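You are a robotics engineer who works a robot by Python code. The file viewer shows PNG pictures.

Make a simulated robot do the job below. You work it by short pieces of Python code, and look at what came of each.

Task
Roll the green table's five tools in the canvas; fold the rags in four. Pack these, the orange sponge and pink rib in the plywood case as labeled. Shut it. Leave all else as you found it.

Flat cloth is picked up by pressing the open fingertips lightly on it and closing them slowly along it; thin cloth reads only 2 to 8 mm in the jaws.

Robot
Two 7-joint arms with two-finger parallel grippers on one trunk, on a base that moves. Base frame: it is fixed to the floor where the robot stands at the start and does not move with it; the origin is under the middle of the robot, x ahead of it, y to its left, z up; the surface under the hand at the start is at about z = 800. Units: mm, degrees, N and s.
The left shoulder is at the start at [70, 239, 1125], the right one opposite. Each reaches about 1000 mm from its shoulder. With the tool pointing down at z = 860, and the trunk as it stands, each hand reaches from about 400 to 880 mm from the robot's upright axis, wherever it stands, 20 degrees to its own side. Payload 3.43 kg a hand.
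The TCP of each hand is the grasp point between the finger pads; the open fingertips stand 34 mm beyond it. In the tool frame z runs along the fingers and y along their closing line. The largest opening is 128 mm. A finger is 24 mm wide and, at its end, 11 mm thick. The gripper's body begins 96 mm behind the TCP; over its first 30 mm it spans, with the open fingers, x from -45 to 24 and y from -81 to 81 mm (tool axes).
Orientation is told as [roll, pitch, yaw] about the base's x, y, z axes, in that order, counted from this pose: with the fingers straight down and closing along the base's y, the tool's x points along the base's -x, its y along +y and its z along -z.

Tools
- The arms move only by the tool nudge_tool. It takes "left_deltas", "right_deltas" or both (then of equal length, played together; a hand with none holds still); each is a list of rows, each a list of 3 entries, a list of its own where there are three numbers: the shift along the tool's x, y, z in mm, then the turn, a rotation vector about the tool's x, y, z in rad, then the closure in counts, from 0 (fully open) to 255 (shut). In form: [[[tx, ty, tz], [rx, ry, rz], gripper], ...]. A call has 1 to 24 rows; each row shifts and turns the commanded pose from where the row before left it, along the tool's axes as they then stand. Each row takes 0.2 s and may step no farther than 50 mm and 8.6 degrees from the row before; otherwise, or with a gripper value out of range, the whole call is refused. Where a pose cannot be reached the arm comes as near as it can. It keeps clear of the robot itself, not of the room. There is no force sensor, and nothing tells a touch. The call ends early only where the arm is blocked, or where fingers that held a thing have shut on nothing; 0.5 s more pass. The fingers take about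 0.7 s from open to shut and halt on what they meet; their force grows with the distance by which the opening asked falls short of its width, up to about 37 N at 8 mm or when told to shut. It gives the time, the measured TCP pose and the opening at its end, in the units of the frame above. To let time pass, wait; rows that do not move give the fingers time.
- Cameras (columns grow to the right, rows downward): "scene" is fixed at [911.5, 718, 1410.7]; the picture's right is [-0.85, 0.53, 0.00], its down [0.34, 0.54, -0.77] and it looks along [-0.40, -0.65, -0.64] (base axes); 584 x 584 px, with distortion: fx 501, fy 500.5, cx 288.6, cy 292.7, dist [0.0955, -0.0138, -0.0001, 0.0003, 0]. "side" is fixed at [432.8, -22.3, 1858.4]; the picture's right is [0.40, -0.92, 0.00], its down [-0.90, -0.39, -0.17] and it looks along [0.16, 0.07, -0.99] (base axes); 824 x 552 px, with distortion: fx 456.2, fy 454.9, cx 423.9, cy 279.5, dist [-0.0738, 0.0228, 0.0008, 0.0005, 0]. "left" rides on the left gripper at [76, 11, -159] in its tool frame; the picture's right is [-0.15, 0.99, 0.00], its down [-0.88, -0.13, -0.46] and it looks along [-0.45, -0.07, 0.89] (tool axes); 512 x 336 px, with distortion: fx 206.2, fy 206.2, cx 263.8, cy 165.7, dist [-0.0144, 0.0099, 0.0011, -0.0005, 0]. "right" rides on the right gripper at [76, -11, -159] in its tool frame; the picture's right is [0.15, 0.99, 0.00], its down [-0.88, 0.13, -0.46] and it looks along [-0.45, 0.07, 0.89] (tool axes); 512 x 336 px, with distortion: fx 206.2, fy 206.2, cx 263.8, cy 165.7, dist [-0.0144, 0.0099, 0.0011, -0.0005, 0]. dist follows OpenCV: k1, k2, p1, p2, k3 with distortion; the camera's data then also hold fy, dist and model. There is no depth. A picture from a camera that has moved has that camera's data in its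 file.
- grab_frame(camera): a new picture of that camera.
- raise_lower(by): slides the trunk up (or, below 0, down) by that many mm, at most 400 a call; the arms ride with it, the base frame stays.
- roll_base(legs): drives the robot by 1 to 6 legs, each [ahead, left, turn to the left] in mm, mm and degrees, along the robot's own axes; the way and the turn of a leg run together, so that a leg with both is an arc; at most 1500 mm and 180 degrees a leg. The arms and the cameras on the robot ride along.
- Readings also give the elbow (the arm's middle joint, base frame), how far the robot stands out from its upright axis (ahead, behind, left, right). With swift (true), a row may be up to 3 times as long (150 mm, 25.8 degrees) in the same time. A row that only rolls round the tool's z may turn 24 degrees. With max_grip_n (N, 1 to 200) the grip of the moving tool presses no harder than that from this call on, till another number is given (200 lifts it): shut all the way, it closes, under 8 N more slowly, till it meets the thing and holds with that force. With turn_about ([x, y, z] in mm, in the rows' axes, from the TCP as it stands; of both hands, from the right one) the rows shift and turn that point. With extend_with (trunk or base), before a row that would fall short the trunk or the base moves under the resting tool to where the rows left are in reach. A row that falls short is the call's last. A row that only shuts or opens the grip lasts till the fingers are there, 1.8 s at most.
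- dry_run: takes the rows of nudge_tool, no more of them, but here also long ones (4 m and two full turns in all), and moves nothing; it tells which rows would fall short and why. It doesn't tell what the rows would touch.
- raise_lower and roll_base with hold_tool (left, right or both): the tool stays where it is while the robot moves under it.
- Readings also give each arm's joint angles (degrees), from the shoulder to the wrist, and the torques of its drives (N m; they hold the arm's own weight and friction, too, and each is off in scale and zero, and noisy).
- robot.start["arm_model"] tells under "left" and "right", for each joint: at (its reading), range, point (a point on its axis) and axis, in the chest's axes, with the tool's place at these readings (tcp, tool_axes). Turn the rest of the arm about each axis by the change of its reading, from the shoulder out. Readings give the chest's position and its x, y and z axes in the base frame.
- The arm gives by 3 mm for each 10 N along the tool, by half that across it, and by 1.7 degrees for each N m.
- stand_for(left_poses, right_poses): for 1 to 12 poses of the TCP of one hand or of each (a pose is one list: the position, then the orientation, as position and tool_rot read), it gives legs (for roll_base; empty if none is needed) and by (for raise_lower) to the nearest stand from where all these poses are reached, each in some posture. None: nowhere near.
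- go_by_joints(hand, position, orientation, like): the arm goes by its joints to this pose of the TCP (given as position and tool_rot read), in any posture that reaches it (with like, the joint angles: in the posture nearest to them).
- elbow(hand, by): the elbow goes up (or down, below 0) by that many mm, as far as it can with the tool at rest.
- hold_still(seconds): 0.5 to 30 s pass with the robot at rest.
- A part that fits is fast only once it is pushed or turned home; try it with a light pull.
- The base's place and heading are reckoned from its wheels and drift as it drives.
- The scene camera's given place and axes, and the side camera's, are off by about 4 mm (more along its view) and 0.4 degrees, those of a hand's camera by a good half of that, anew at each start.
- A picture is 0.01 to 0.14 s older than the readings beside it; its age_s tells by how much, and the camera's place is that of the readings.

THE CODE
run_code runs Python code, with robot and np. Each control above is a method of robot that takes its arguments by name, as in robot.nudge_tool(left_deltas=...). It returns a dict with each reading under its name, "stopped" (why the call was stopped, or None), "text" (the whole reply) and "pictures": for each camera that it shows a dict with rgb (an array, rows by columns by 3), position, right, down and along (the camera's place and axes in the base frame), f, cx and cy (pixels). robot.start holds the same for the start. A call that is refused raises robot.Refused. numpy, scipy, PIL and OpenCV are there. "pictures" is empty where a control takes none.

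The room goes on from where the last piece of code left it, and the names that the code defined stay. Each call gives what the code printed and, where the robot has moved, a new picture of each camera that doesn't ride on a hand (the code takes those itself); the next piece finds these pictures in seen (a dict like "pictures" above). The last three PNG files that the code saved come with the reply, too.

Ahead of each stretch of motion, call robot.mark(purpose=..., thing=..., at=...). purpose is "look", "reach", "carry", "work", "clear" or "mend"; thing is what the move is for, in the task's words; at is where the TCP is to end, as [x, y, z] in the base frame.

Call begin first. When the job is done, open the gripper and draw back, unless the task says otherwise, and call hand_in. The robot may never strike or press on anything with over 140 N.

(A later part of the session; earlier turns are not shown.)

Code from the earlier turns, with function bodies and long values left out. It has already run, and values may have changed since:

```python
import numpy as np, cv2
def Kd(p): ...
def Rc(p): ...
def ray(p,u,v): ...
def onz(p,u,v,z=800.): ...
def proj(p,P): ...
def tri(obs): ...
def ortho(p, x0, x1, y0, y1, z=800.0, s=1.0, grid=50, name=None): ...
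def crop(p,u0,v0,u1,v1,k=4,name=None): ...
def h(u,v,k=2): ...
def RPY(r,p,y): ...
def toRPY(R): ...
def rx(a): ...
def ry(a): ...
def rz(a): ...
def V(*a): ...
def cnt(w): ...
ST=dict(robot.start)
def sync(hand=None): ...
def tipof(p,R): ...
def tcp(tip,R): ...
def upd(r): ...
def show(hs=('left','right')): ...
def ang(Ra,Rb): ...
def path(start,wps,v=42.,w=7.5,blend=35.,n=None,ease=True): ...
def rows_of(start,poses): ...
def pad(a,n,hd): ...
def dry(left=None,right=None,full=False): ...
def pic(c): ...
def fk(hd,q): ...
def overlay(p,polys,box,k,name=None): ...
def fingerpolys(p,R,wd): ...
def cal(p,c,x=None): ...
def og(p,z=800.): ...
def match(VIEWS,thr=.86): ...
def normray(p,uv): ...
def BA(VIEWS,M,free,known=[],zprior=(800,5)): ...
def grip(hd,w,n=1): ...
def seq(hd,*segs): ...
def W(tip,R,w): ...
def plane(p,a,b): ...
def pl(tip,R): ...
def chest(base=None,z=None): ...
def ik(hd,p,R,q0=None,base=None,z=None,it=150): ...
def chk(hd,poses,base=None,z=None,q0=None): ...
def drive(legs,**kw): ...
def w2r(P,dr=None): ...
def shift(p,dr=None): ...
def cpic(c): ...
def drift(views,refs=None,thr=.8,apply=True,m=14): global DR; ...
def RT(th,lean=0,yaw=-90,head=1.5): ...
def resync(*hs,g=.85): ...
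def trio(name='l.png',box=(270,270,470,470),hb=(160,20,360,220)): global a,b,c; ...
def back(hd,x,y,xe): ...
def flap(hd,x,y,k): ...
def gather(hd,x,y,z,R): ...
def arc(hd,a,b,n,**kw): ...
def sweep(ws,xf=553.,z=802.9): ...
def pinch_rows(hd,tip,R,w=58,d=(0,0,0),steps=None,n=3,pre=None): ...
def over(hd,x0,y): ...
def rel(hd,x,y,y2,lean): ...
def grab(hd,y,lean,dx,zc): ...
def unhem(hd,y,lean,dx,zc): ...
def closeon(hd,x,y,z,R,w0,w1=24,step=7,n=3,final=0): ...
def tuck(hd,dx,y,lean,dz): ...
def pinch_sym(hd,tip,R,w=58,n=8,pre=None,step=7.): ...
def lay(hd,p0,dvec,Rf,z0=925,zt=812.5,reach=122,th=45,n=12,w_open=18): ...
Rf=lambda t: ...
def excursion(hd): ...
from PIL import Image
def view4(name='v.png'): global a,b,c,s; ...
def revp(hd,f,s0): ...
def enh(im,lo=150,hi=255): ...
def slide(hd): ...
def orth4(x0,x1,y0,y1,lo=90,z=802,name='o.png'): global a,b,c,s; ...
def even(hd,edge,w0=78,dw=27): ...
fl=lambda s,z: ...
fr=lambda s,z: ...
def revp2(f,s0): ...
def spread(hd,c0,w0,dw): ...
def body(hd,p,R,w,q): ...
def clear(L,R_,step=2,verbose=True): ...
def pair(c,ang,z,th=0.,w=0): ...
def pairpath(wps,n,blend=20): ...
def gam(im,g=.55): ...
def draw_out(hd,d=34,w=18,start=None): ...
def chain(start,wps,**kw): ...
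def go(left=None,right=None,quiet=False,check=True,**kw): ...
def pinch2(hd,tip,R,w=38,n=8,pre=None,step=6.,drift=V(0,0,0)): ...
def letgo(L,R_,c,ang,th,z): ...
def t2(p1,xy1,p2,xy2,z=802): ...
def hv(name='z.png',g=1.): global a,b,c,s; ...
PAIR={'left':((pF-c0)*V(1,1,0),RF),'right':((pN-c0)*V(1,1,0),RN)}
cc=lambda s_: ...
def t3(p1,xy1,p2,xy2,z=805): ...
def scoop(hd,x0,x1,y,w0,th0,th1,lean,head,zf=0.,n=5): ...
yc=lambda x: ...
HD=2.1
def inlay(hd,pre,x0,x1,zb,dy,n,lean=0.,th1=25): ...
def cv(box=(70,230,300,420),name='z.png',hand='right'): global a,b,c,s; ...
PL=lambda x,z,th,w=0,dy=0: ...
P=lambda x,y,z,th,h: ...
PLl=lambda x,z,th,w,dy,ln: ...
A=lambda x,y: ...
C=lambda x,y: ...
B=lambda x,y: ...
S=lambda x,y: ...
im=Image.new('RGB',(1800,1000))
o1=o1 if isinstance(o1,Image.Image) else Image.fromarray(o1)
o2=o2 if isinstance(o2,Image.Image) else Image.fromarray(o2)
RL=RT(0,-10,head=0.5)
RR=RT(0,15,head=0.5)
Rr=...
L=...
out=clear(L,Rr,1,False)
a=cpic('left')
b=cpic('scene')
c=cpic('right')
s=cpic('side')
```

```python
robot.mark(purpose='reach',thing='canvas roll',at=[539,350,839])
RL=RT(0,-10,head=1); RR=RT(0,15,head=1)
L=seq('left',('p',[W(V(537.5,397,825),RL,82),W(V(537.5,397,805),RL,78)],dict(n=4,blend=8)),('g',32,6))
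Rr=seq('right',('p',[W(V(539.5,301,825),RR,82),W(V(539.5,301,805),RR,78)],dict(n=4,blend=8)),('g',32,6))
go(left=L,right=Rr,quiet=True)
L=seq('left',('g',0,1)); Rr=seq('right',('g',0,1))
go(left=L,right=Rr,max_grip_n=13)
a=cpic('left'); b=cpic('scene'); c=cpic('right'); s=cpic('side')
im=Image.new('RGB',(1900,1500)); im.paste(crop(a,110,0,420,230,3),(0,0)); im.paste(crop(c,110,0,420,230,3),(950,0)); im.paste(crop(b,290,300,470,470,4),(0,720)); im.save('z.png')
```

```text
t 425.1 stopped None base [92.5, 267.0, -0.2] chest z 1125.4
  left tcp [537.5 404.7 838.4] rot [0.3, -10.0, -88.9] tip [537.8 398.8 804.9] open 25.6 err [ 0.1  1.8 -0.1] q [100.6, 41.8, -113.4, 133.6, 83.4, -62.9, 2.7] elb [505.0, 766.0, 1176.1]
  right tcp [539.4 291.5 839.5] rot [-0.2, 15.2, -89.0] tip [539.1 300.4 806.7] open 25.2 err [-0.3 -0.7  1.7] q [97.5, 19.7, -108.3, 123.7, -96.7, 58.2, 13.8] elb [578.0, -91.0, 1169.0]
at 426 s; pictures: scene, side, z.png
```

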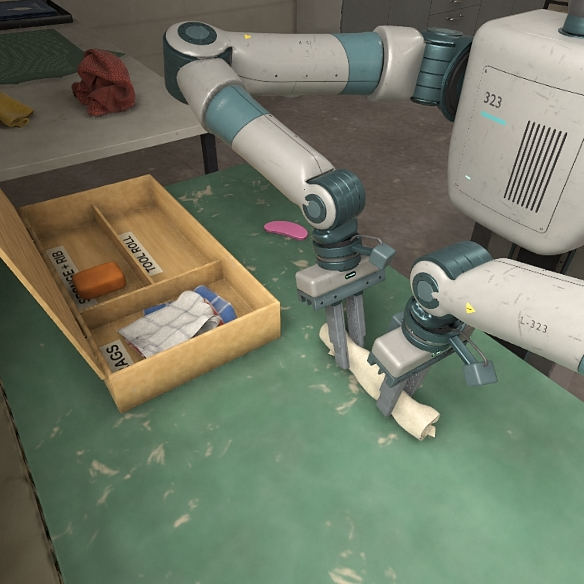

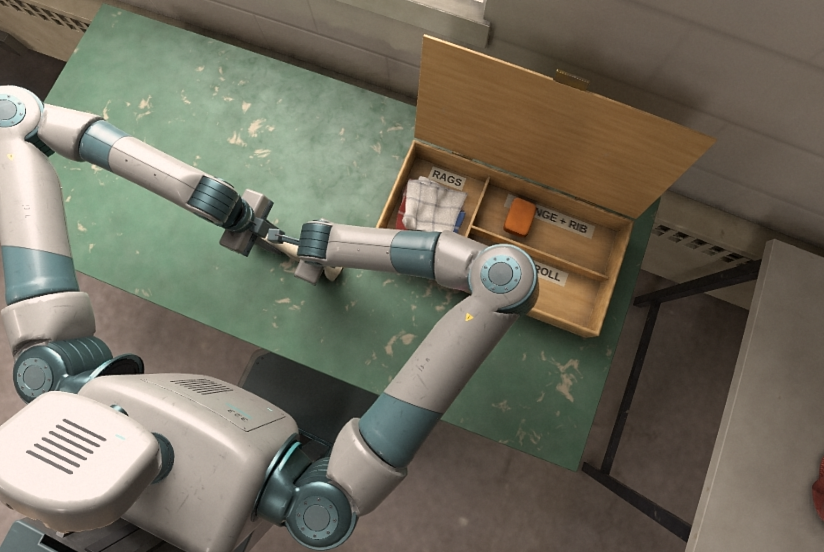

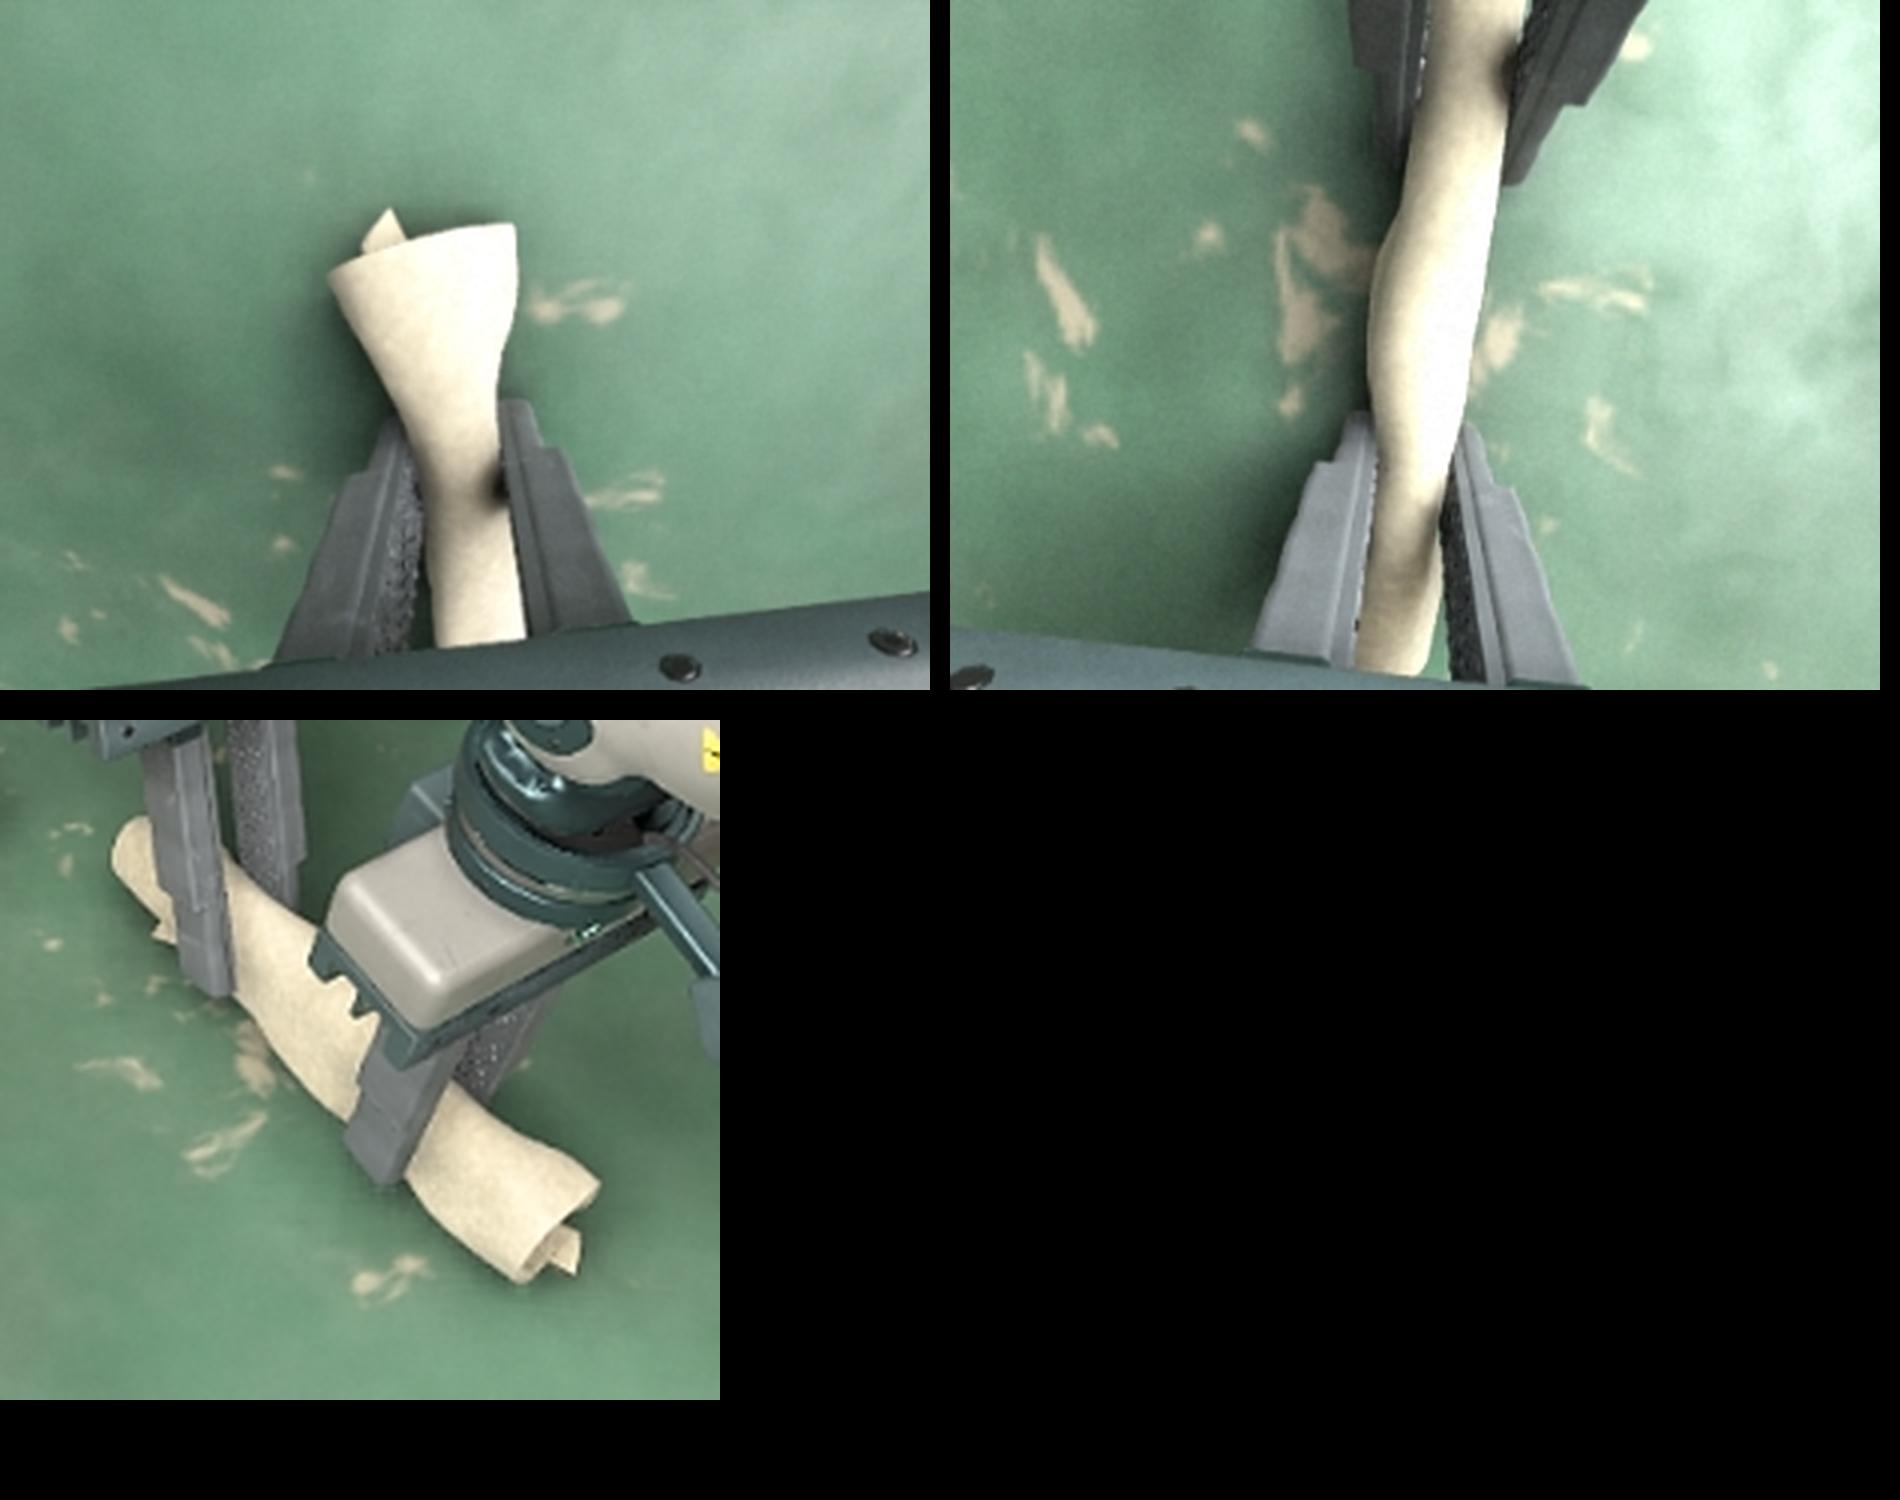

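```python
robot.mark(purpose='carry',thing='canvas roll',at=[600,300,975])
PAIR={'left':(V(-1,48,0),RL),'right':(V(1,-48,0),RR)}
L,Rr=pairpath([((538.5,349),0,805,0),((538.5,349),0,850,0),((548,338),0.2,905,0),((575,305),0.5,940,0)],9)
go(left=L,right=Rr)
a=cpic('left'); b=cpic('scene'); c=cpic('right'); s=cpic('side')
im=Image.new('RGB',(1900,1500)); im.paste(crop(a,110,0,420,230,3),(0,0)); im.paste(crop(c,110,0,420,230,3),(950,0)); im.paste(crop(b,240,230,440,420,4),(0,720)); im.save('z.png')
```

```text
t 428.8 stopped None base [92.5, 267.0, -0.2] chest z 1125.8
  left tcp [573.5 360.2 972.7] rot [-0.3, -10.0, -88.4] tip [573.5 354.3 939.2] open 20.3 err [ 0.1  1.3 -0.8] q [112.5, 36.1, -103.8, 124.6, 105.6, -69.8, -3.5] elb [509.0, 730.0, 1259.0]
  right tcp [575.8 247.2 973.9] rot [0.0, 15.0, -88.4] tip [575.6 256.  941.1] open 17.3 err [-0.8 -1.   1.1] q [108.3, 28.0, -99.1, 120.6, -75.9, 66.7, -1.6] elb [542.0, -149.0, 1245.0]
at 431 s; pictures: scene, side, z.png
```

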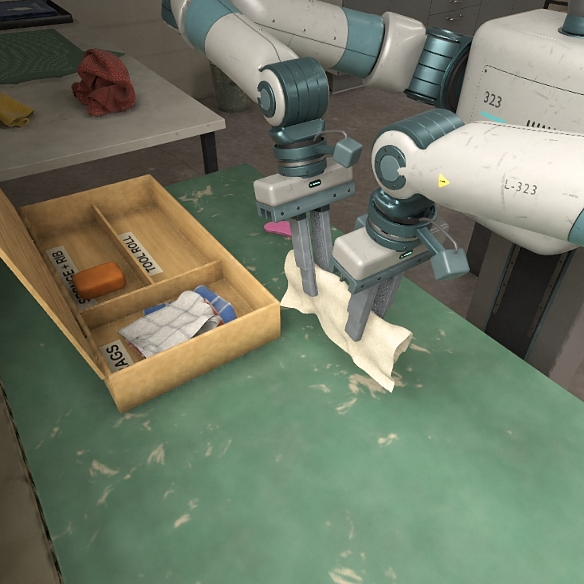

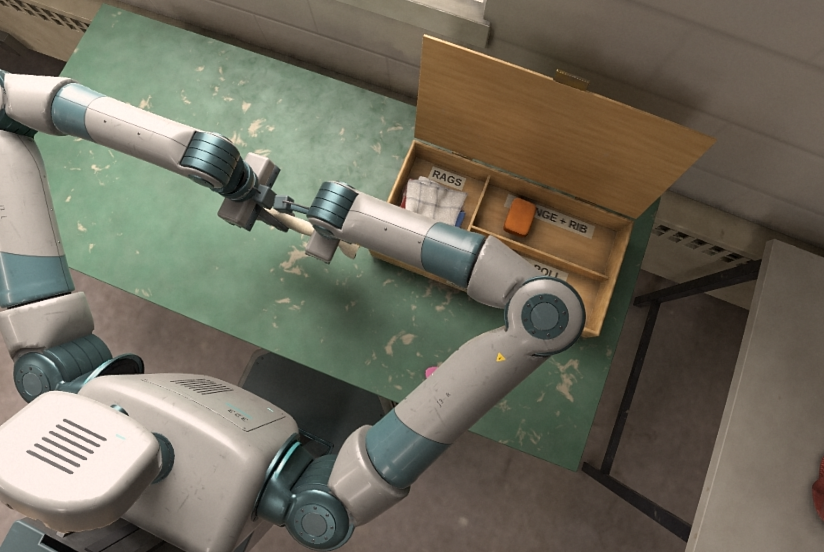

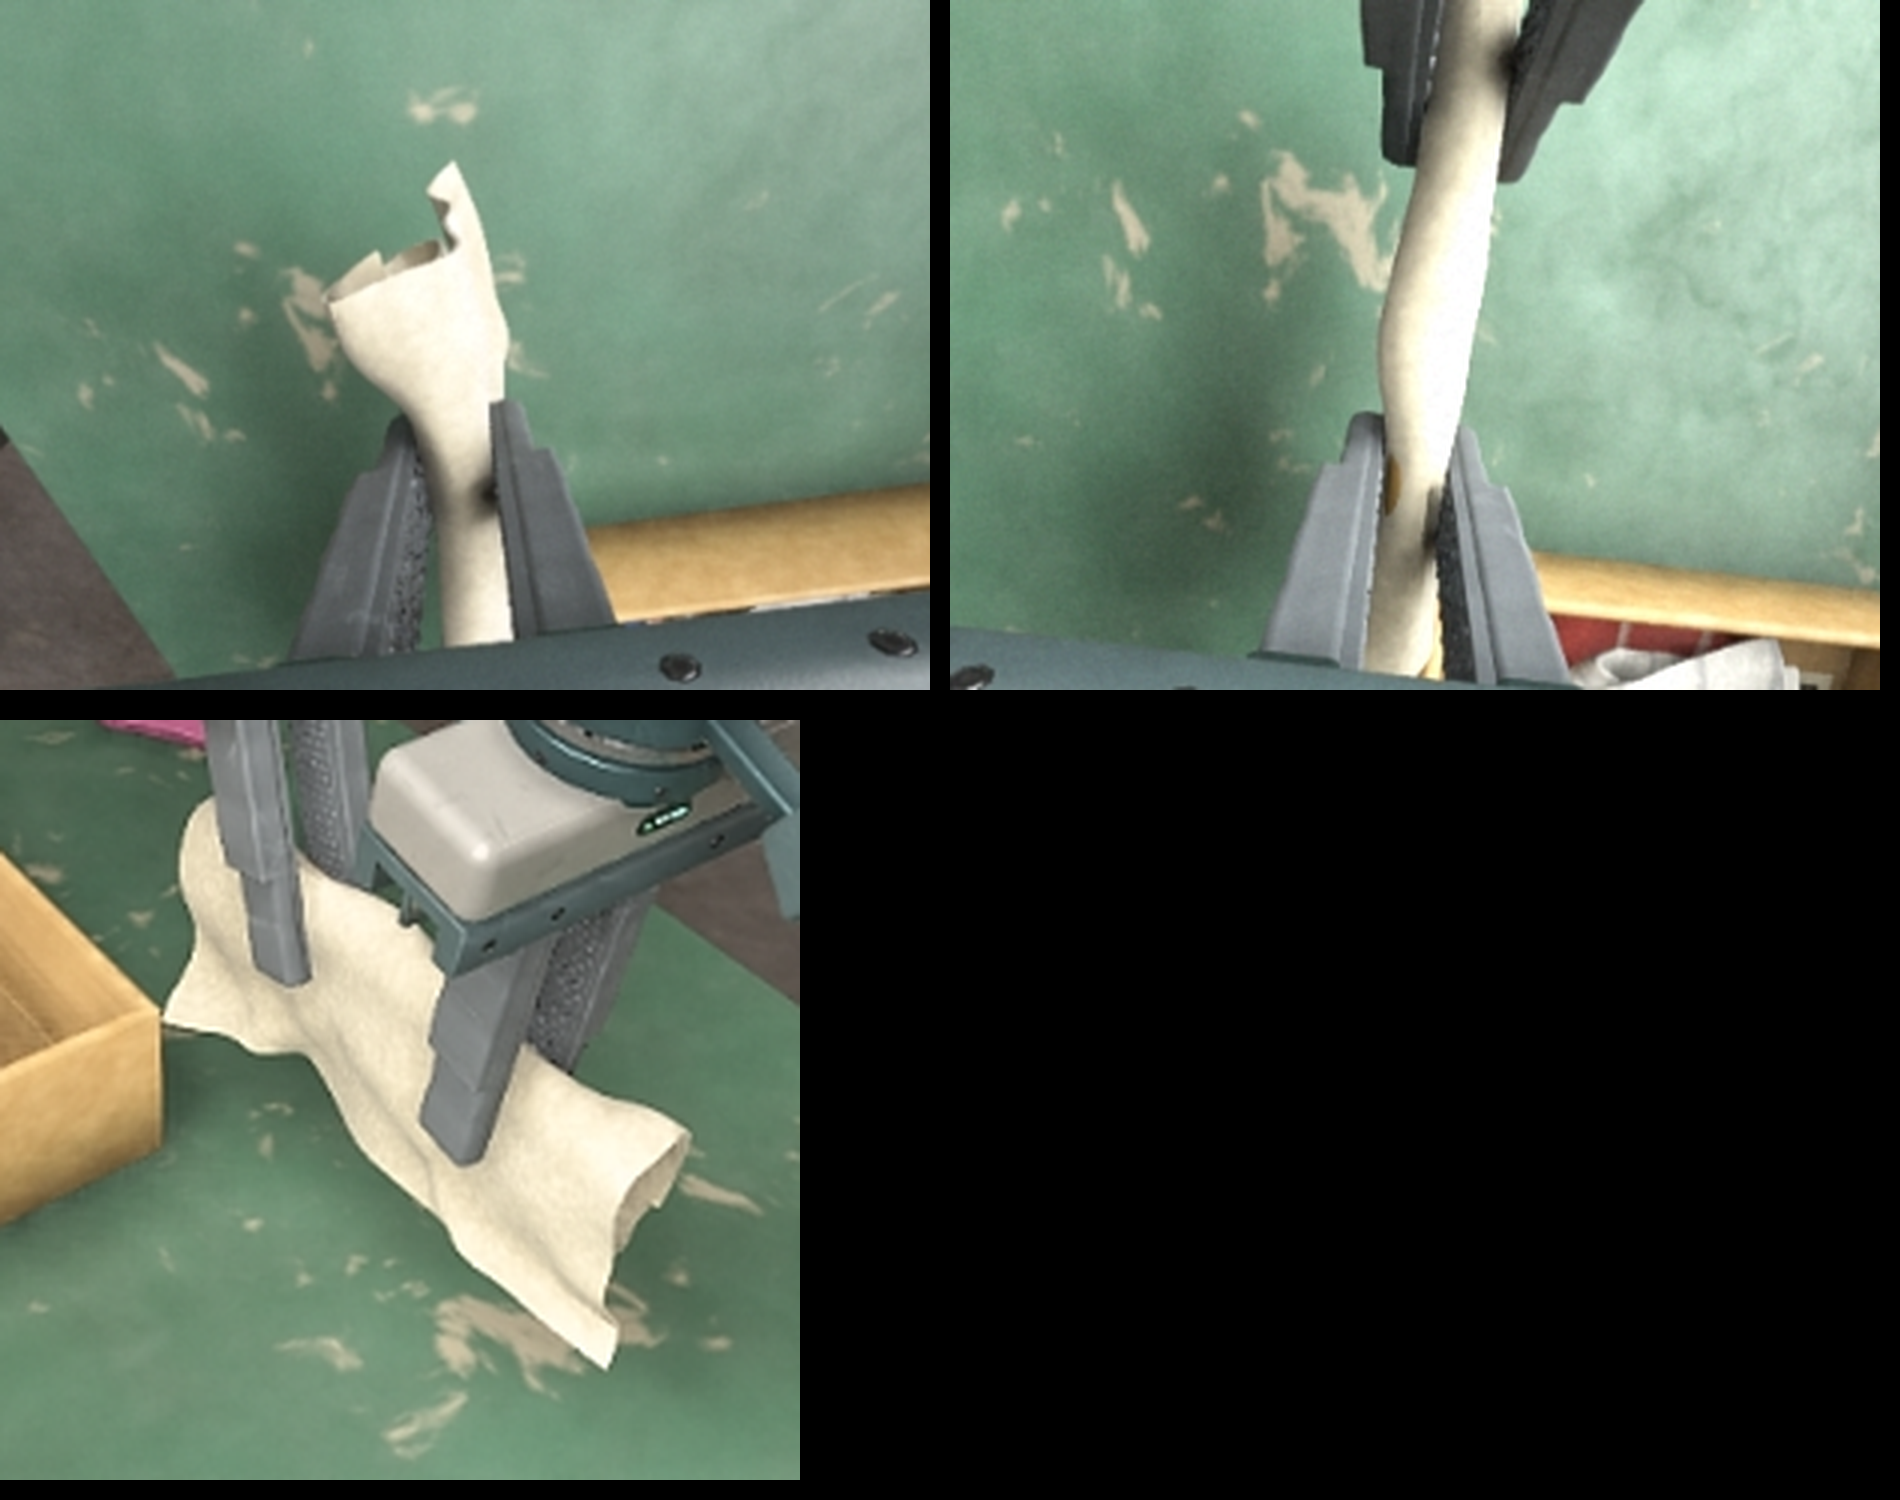

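```python
im=Image.new('RGB',(1900,1000)); im.paste(crop(c,225,110,315,210,9),(0,0)); im.paste(crop(a,205,40,305,200,6),(900,0)); im.save('z.png')
u=250+ (1392-950-420)/3*0; 
pt=(110+(1392-950)/3,485/3)
r_=ray(c,*pt); o=np.array(c['position']); 
for xx in (565,567): 
    t=(xx-o[0])/r_[0]; print(o+t*r_)
print(ST['left_opening'] if 'left_opening' in ST else [k for k in ST])
```

```text
[ 565.          280.05633425 1142.50025332]
[ 567.          270.12012492 1090.39865074]
20.3
at 431 s; pictures: z.png
```

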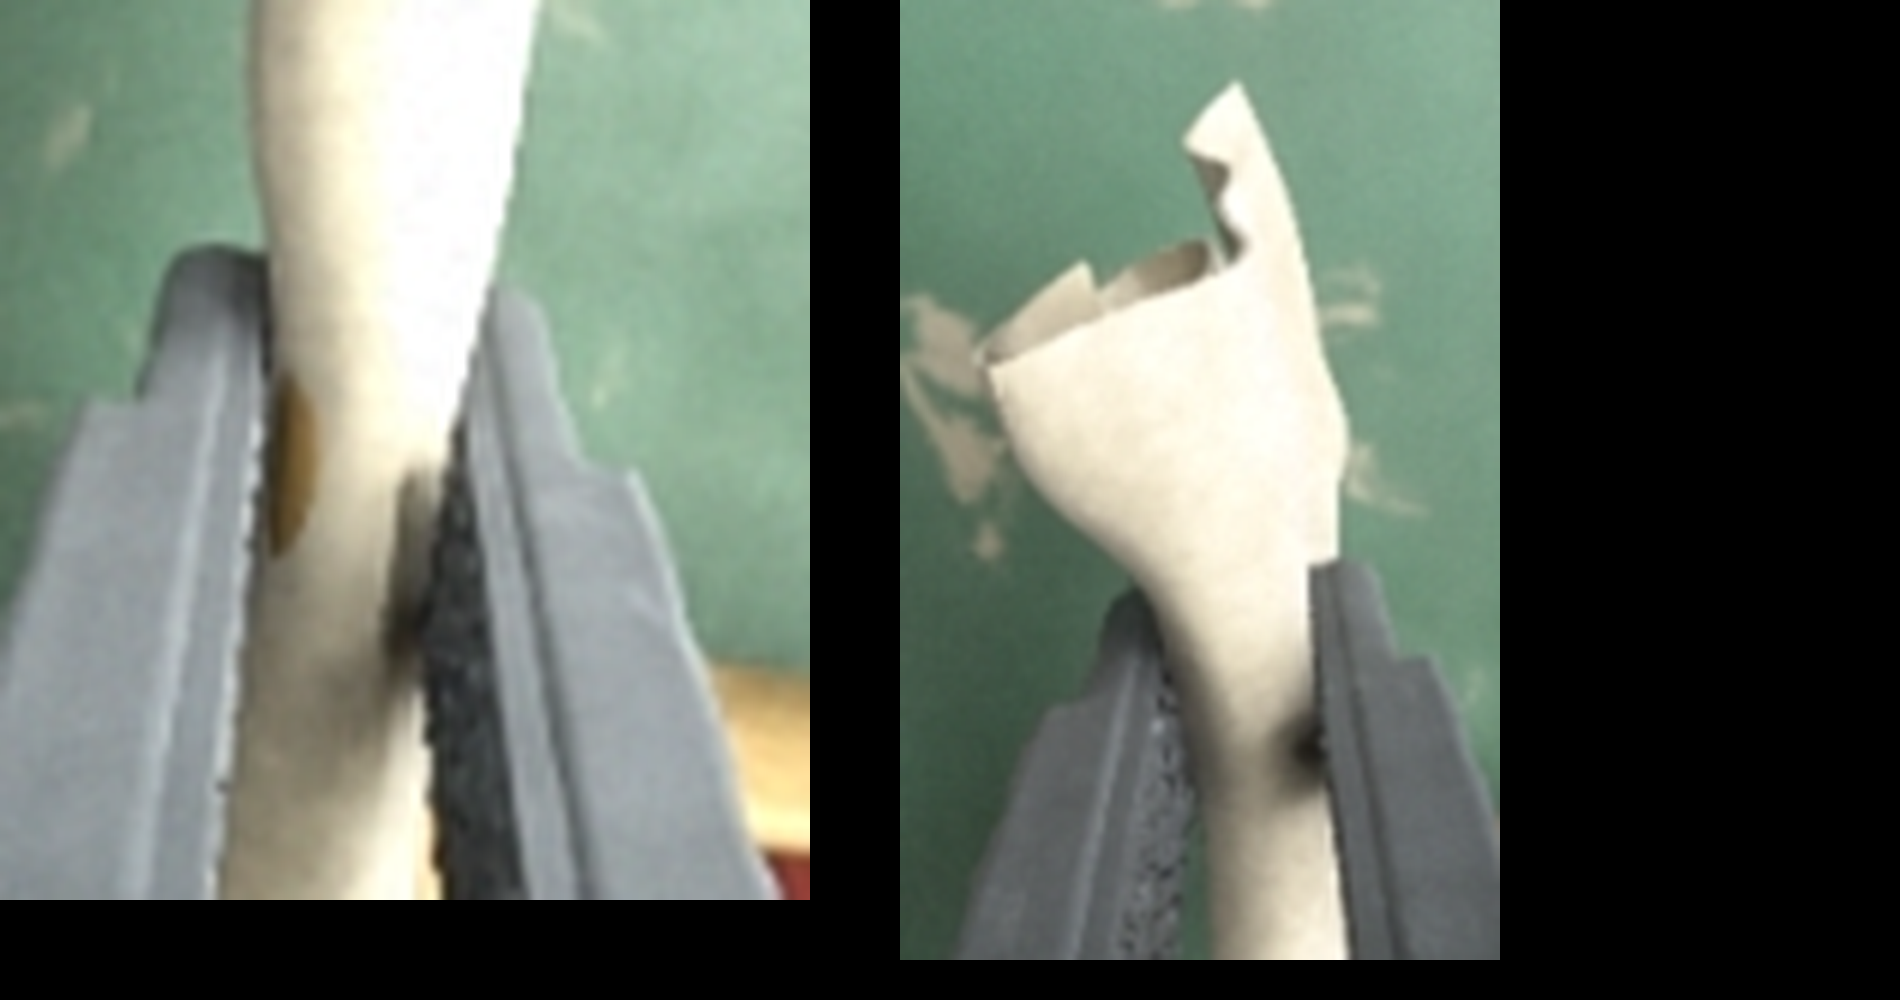

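```python
im=Image.new('RGB',(1900,1000)); im.paste(gam(crop(s,180,320,460,552,4),.55),(0,0)); im.paste(gam(crop(s,540,260,720,552,3),.55),(1150,0)); im.save('z.png')
st=robot.start
print([k for k in st]); print(st.get('stands out'))
p0=st['pictures']
im=Image.new('RGB',(1900,1200)); x=0
im.paste(gam(Image.fromarray(p0['side']['rgb']),.6),(0,0)); im.paste(gam(Image.fromarray(p0['scene']['rgb']),.6),(830,0))
for i,k in enumerate(('left','right')):
    if k in p0: im.paste(gam(crop(p0[k],0,0,512,336,1),.6),(i*520,600))
im.save('y.png')
for z in (150,250,350): print(z,[onz(s,*q,z).round() for q in [(262,350),(245,385),(394,402),(385,440)]])
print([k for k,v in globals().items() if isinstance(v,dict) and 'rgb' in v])
```

```text
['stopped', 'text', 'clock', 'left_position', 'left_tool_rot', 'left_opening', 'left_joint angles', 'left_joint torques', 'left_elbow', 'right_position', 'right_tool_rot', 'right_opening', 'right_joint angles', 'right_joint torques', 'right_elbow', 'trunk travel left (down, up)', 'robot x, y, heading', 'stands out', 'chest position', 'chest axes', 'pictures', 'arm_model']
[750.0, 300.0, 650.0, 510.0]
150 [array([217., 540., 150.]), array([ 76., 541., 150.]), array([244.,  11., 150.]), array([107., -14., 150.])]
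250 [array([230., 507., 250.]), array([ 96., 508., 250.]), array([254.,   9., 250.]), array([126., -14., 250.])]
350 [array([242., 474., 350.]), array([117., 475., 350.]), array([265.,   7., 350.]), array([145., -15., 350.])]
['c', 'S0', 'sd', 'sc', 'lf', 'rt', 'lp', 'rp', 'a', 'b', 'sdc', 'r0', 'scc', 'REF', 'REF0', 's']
at 431 s; pictures: z.png, y.png
```

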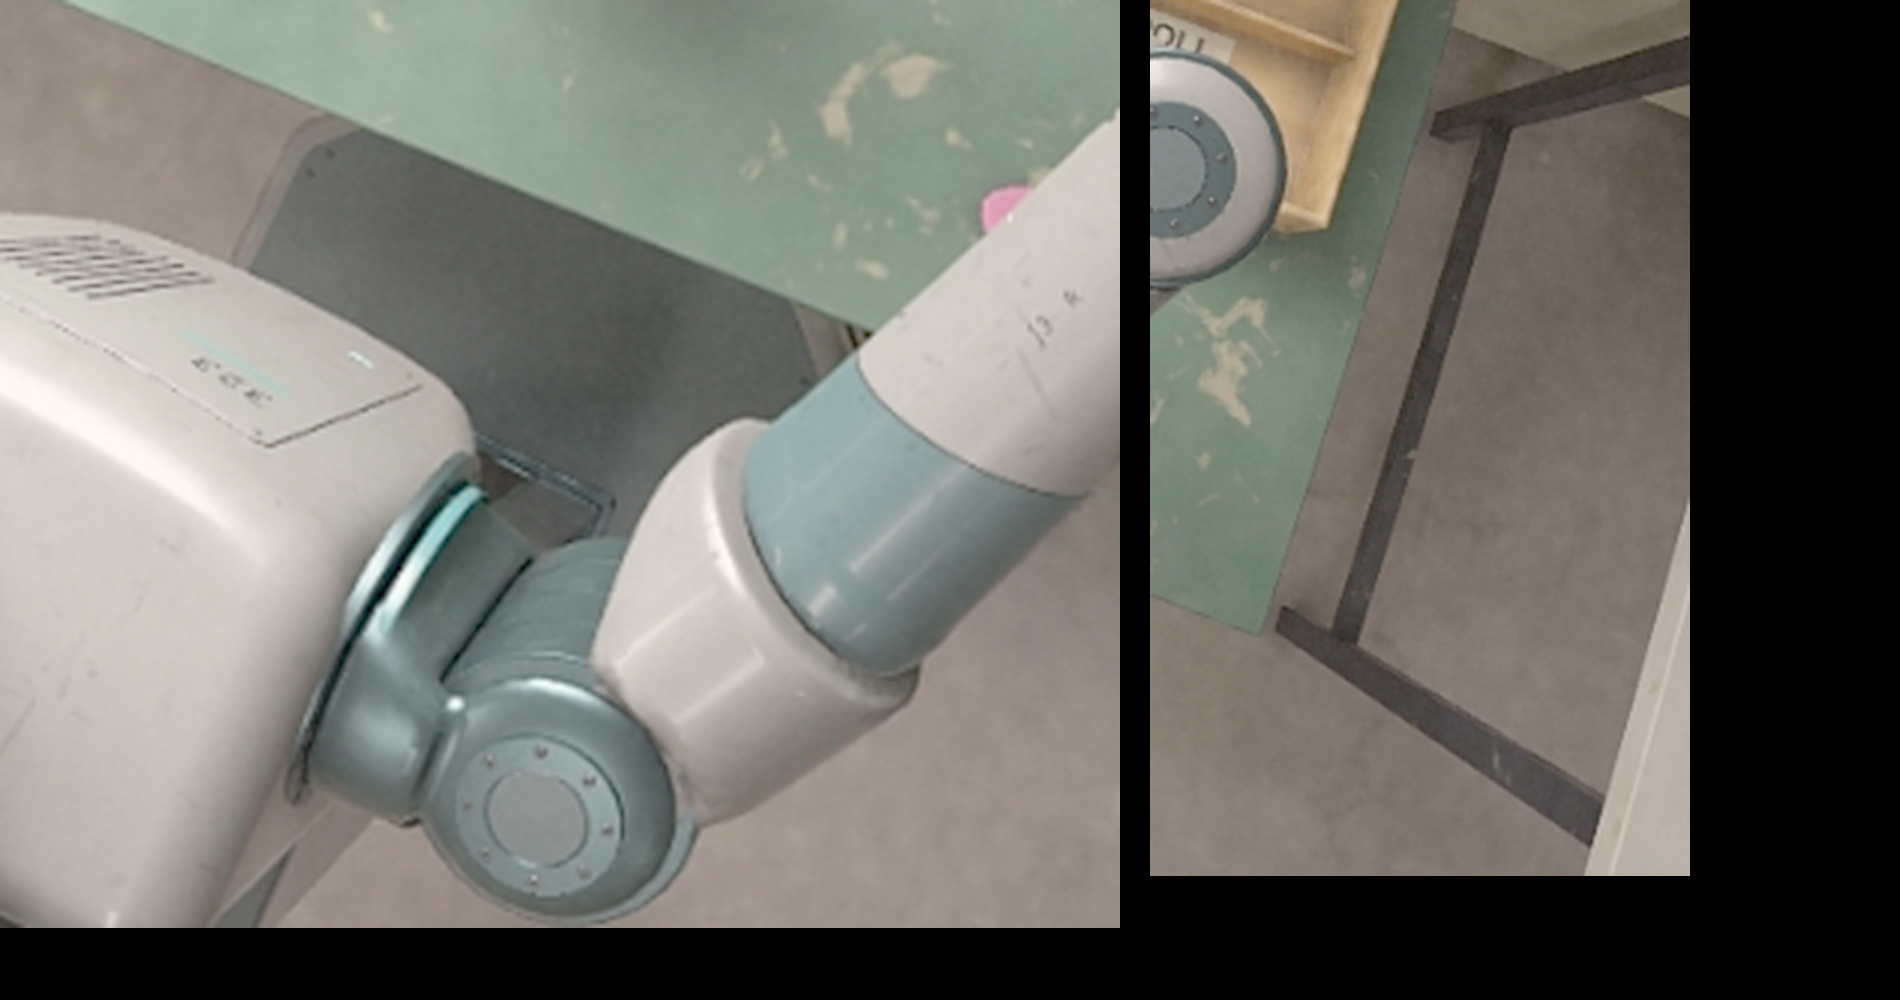

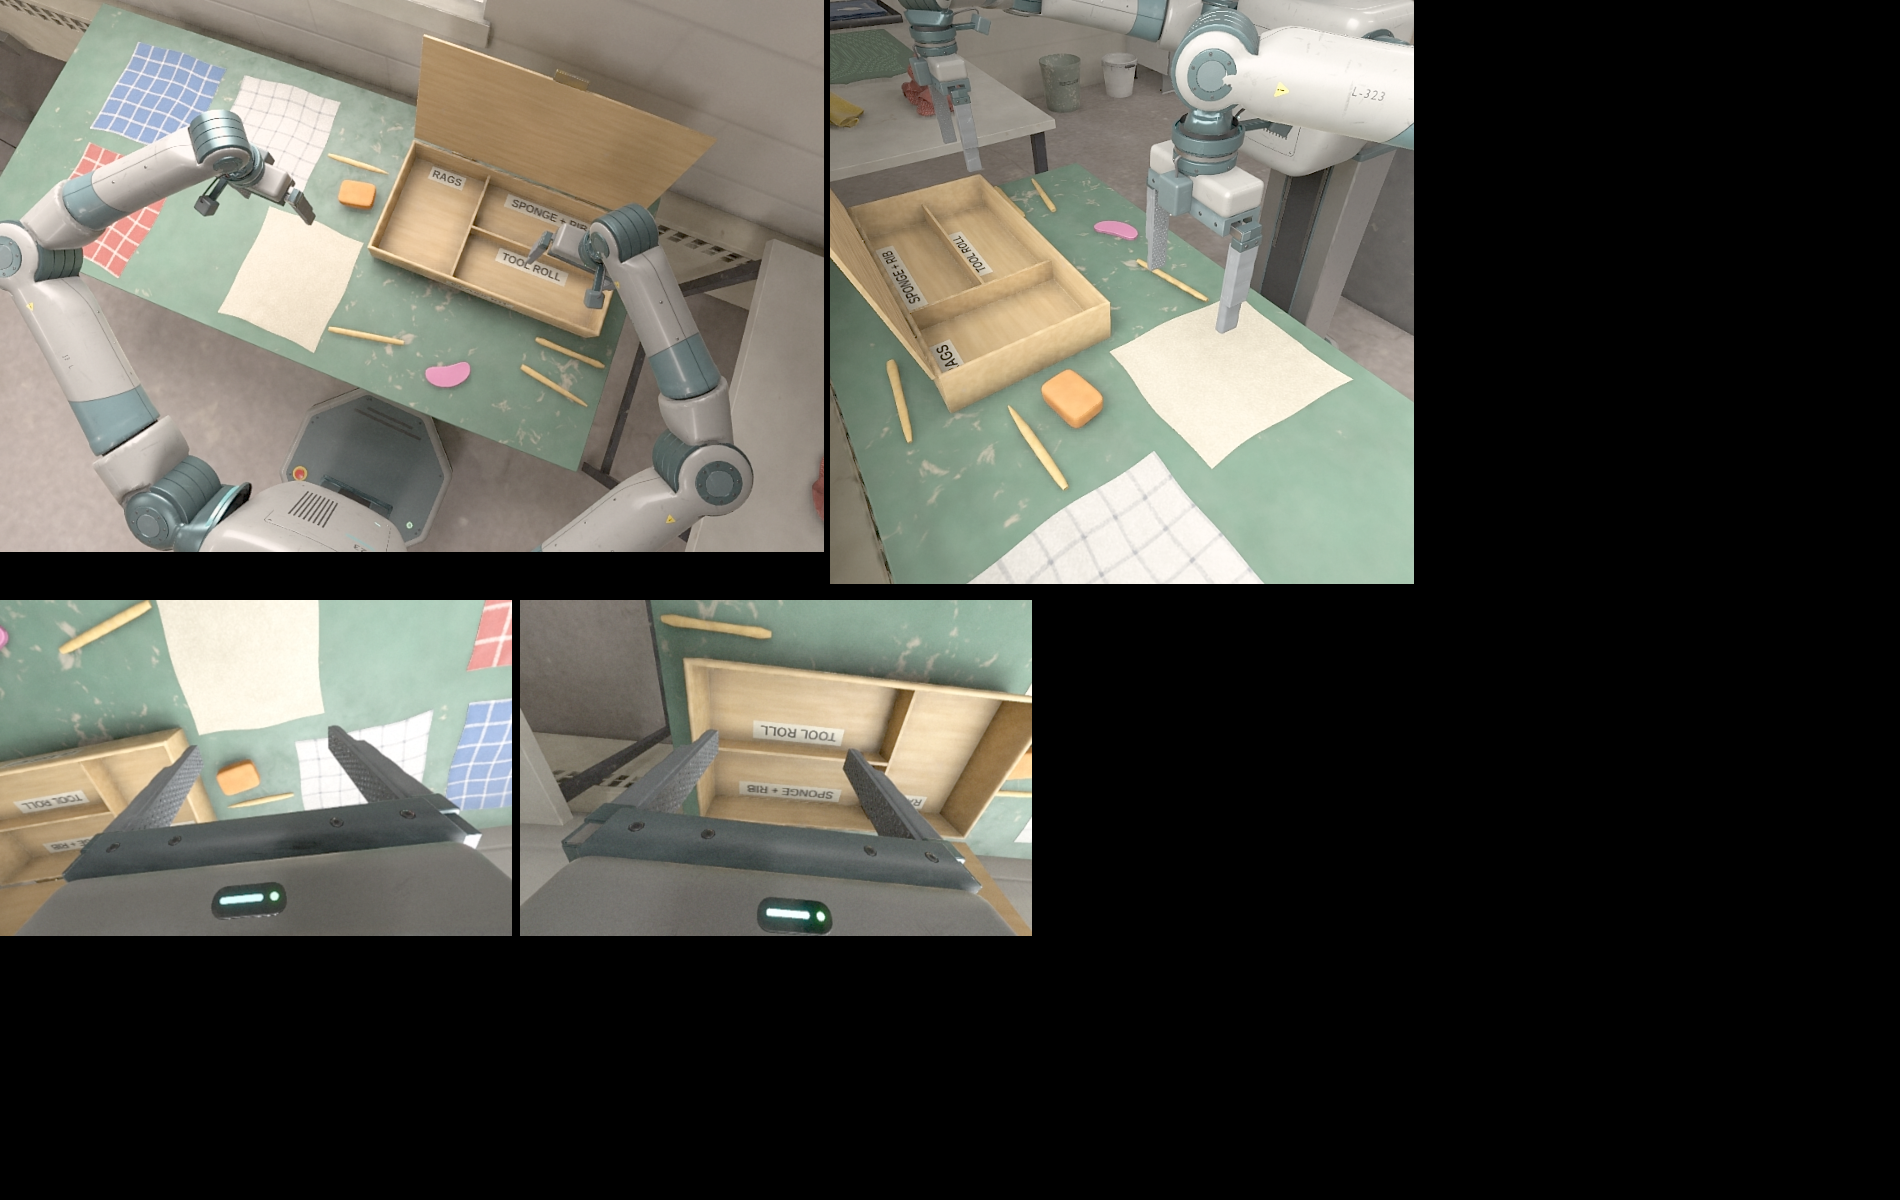

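```python
robot.mark(purpose='carry',thing='canvas roll',at=[660,-178,984])
L,Rr=pairpath([((575,305),0.5,940,0),((612,266),0.8,950,0),((660,222),1.1,950,0)],6)
go(left=L,right=Rr,max_grip_n=7)
drive([[0,-415,0]])
a=cpic('left'); c=cpic('right')
try: drift([a,c],apply=False)
except Exception as e: print('drift',e)
b=cpic('scene'); s=cpic('side')
im=Image.new('RGB',(1900,1500)); im.paste(crop(a,110,0,420,230,3),(0,0)); im.paste(crop(c,110,0,420,230,3),(950,0)); im.paste(crop(b,40,110,260,320,4),(0,700)); im.save('z.png')
```

```text
t 434.1 stopped None base [92.5, 267.0, -0.2] chest z 1125.5
  left tcp [658.2 277.5 982.5] rot [-0.1, -9.9, -88.0] tip [658.3 271.7 949. ] open 20.3 err [ 0.3  1.6 -1. ] q [109.9, 22.9, -102.3, 104.3, 108.4, -71.7, -10.0] elb [554.0, 640.0, 1258.0]
  right tcp [661.8 164.5 983.2] rot [0.0, 15.0, -88.0] tip [661.5 173.3 950.4] open 16.9 err [-0.4 -0.7  0.4] q [106.8, 36.2, -99.2, 108.5, -71.5, 72.7, -22.4] elb [517.0, -203.0, 1226.0]
t 437.4 stopped None base [98.0, -150.6, -0.5] chest z 1125.5
  left tcp [ 656.5 -141.2  982.5] rot [-0.1, -9.8, -88.6] tip [ 656.6 -147.   949. ] open 20.2 err [ 0.3  1.6 -1. ] q [109.9, 22.8, -102.4, 104.3, 108.4, -71.8, -10.0] elb [556.0, 222.0, 1258.0]
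  right tcp [ 659.  -254.2  982.8] rot [-0.1, 15.2, -88.3] tip [ 658.7 -245.3  950. ] open 16.7 err [-0.4 -0.7  0.4] q [106.7, 36.2, -99.1, 108.3, -71.3, 72.7, -22.8] elb [510.0, -620.0, 1226.0]
drift [-2.14  3.15 -0.38] n 101 inl 84 med 0.7
at 439 s; pictures: scene, side, z.png
```

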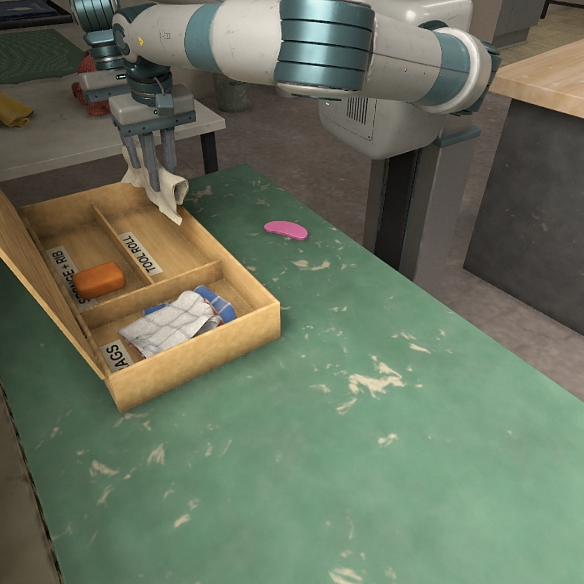

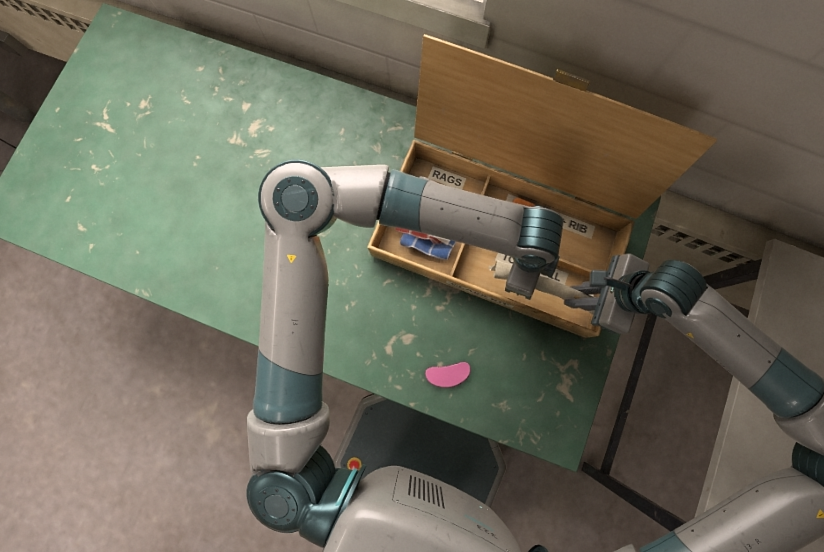

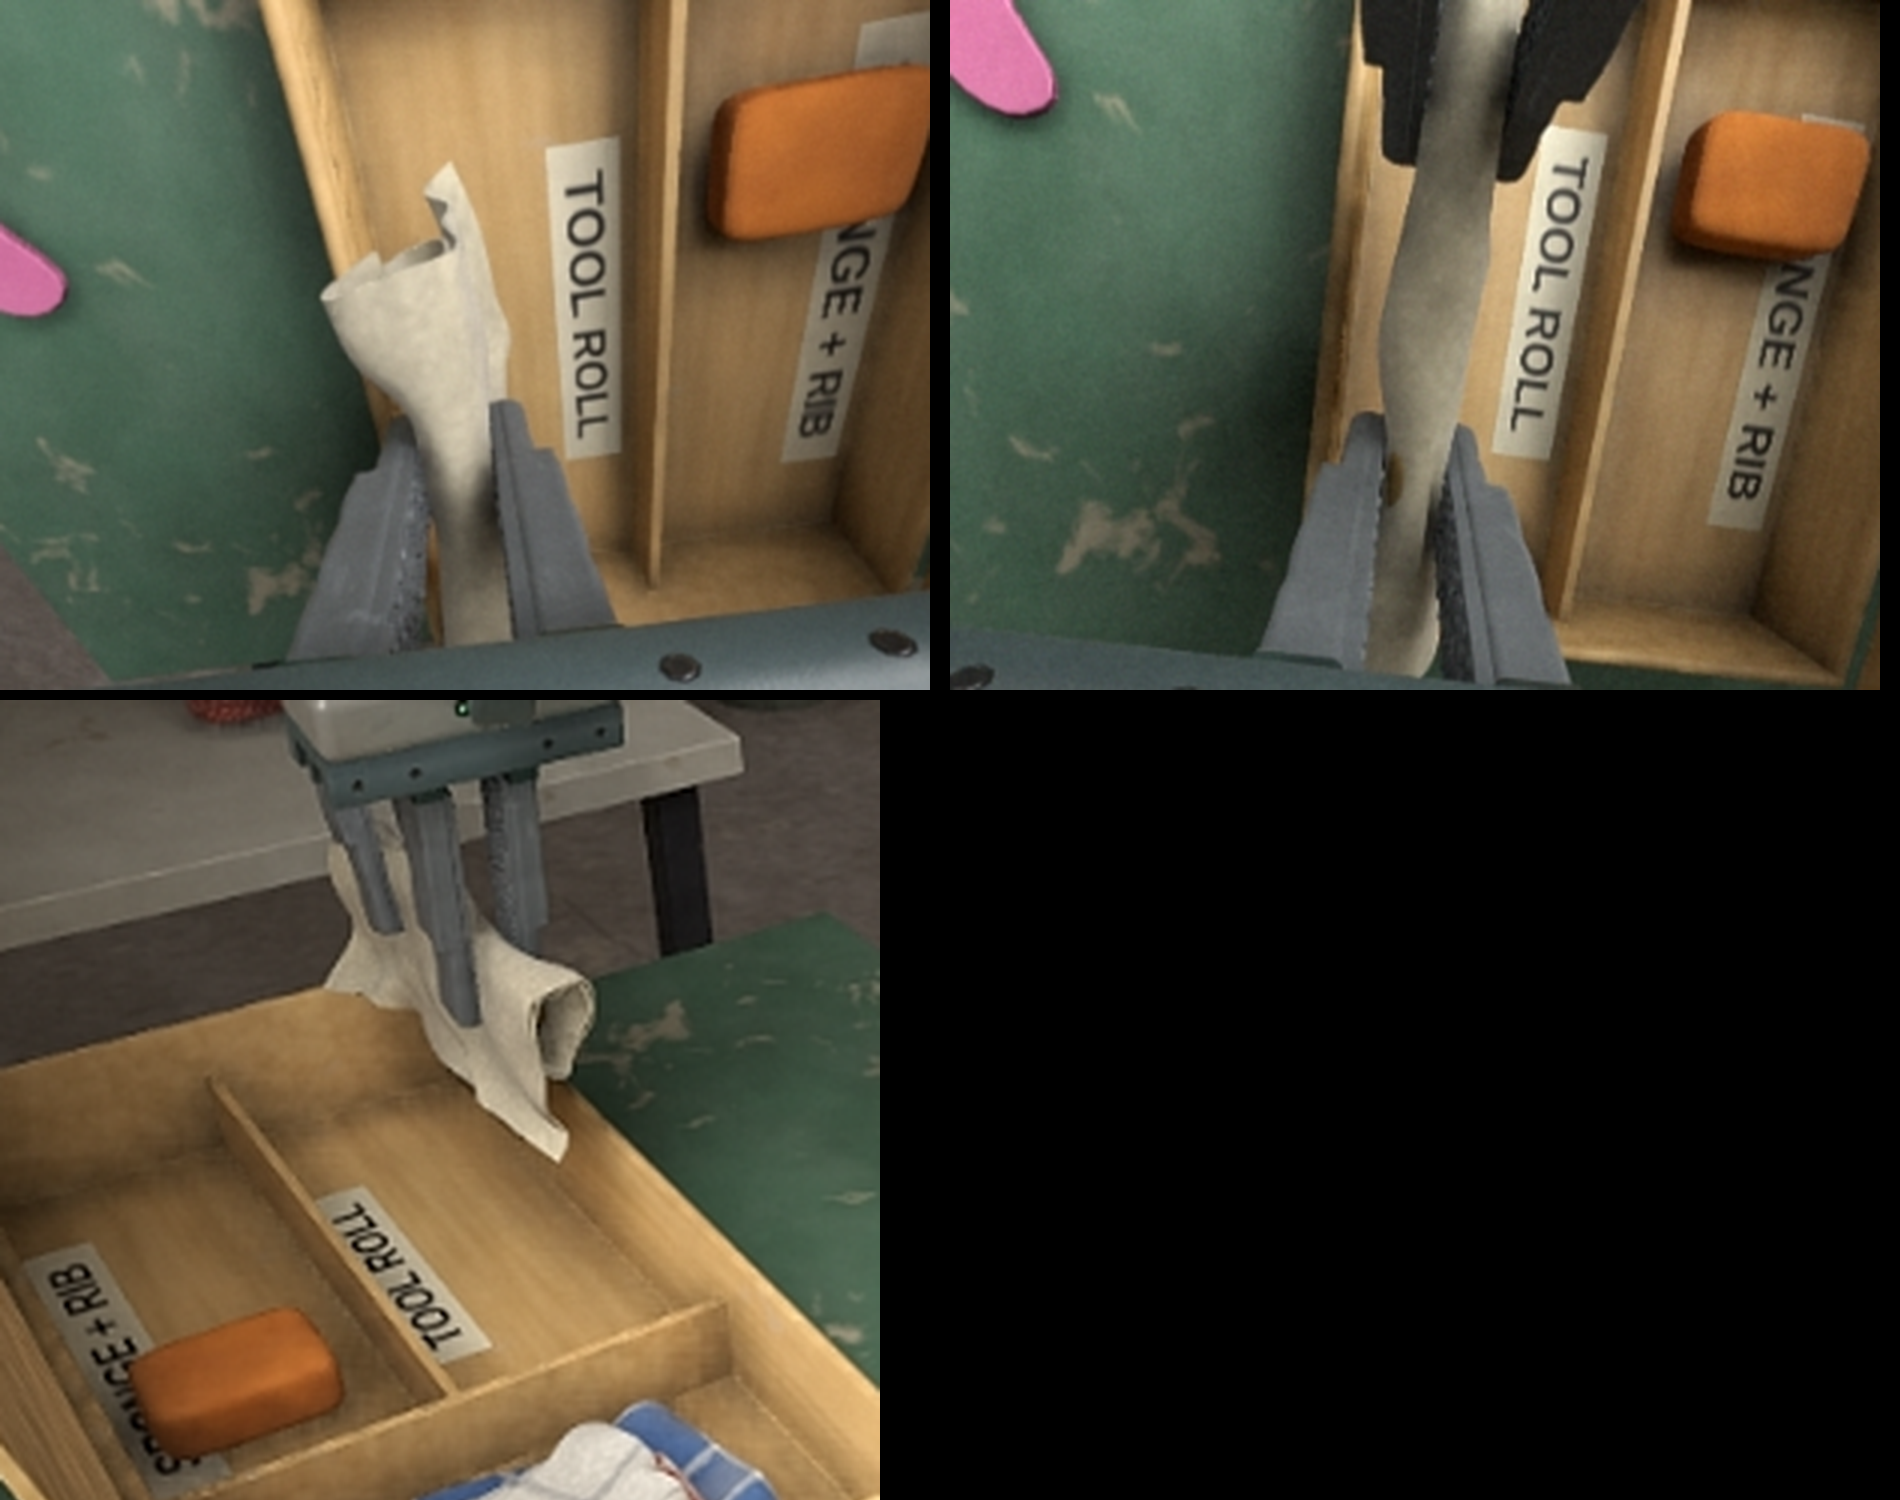

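```python
drift([a,c]); b=cpic('scene'); s=cpic('side')
A=lambda x,y:(a,110+x/3,y/3)
C=lambda x,y:(c,110+(x-950)/3,y/3)
B=lambda x,y:(b,40+x/4,110+(y-700)/4)
print('tail +y corner',tri([A(450,163),B(560,1160)]))
print('+y end near top',tri([A(322,295),B(590,985)]))
print('divider -y end',tri([A(655,583),C(1567,615),B(212,1078)]))
print('front wall rim from right', [onz(c,*C(x,y)[1:],878).round(1) for x,y in [(1353,50),(1362,50),(1322,350),(1334,350)]])
print('front wall rim from left', [onz(a,*A(x,y)[1:],878).round(1) for x,y in [(262,5),(280,5),(335,265),(350,262)]])
print('divider from left', [onz(a,*A(x,y)[1:],849).round(1) for x,y in [(670,10),(686,10),(650,570),(660,570)]])
print('divider from right', [onz(c,*C(x,y)[1:],849).round(1) for x,y in [(1672,10),(1689,10),(1562,605),(1573,605)]])
print('tail -y corner',[onz(b,*B(327,988)[1:],z).round() for z in (890,900,910)])
orth4(580,920,-380,40,0,878)
```

```text
drift [-2.14  3.15 -0.38] n 101 inl 84 med 0.7
tail +y corner (array([663.6, -69.7, 904.6]), [2.0, 2.0])
+y end near top (array([630.7, -83.7, 978.4]), [1.3, 1.3])
divider -y end (array([ 762.3, -331.2,  849.3]), [1.1, 1.7, 1.9])
front wall rim from right [array([614.6, -99.7, 878. ]), array([618.1, -99. , 878. ]), array([ 618.8, -218.1,  878. ]), array([ 623.9, -217.2,  878. ])]
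front wall rim from left [array([612.4, -22.8, 878. ]), array([618. , -23.5, 878. ]), array([ 615.8, -104.2,  878. ]), array([ 621.9, -103.8,  878. ])]
divider from left [array([749.5, -39.7, 849. ]), array([755.3, -40.4, 849. ]), array([ 759.2, -318.4,  849. ]), array([ 765.4, -319.3,  849. ])]
divider from right [array([747.9, -45.2, 849. ]), array([755.5, -43.8, 849. ]), array([ 759.8, -327.6,  849. ]), array([ 765.7, -326.7,  849. ])]
tail -y corner [array([ 693., -318.,  890.]), array([ 697., -298.,  900.]), array([ 701., -278.,  910.])]
at 439 s; pictures: o.png
```

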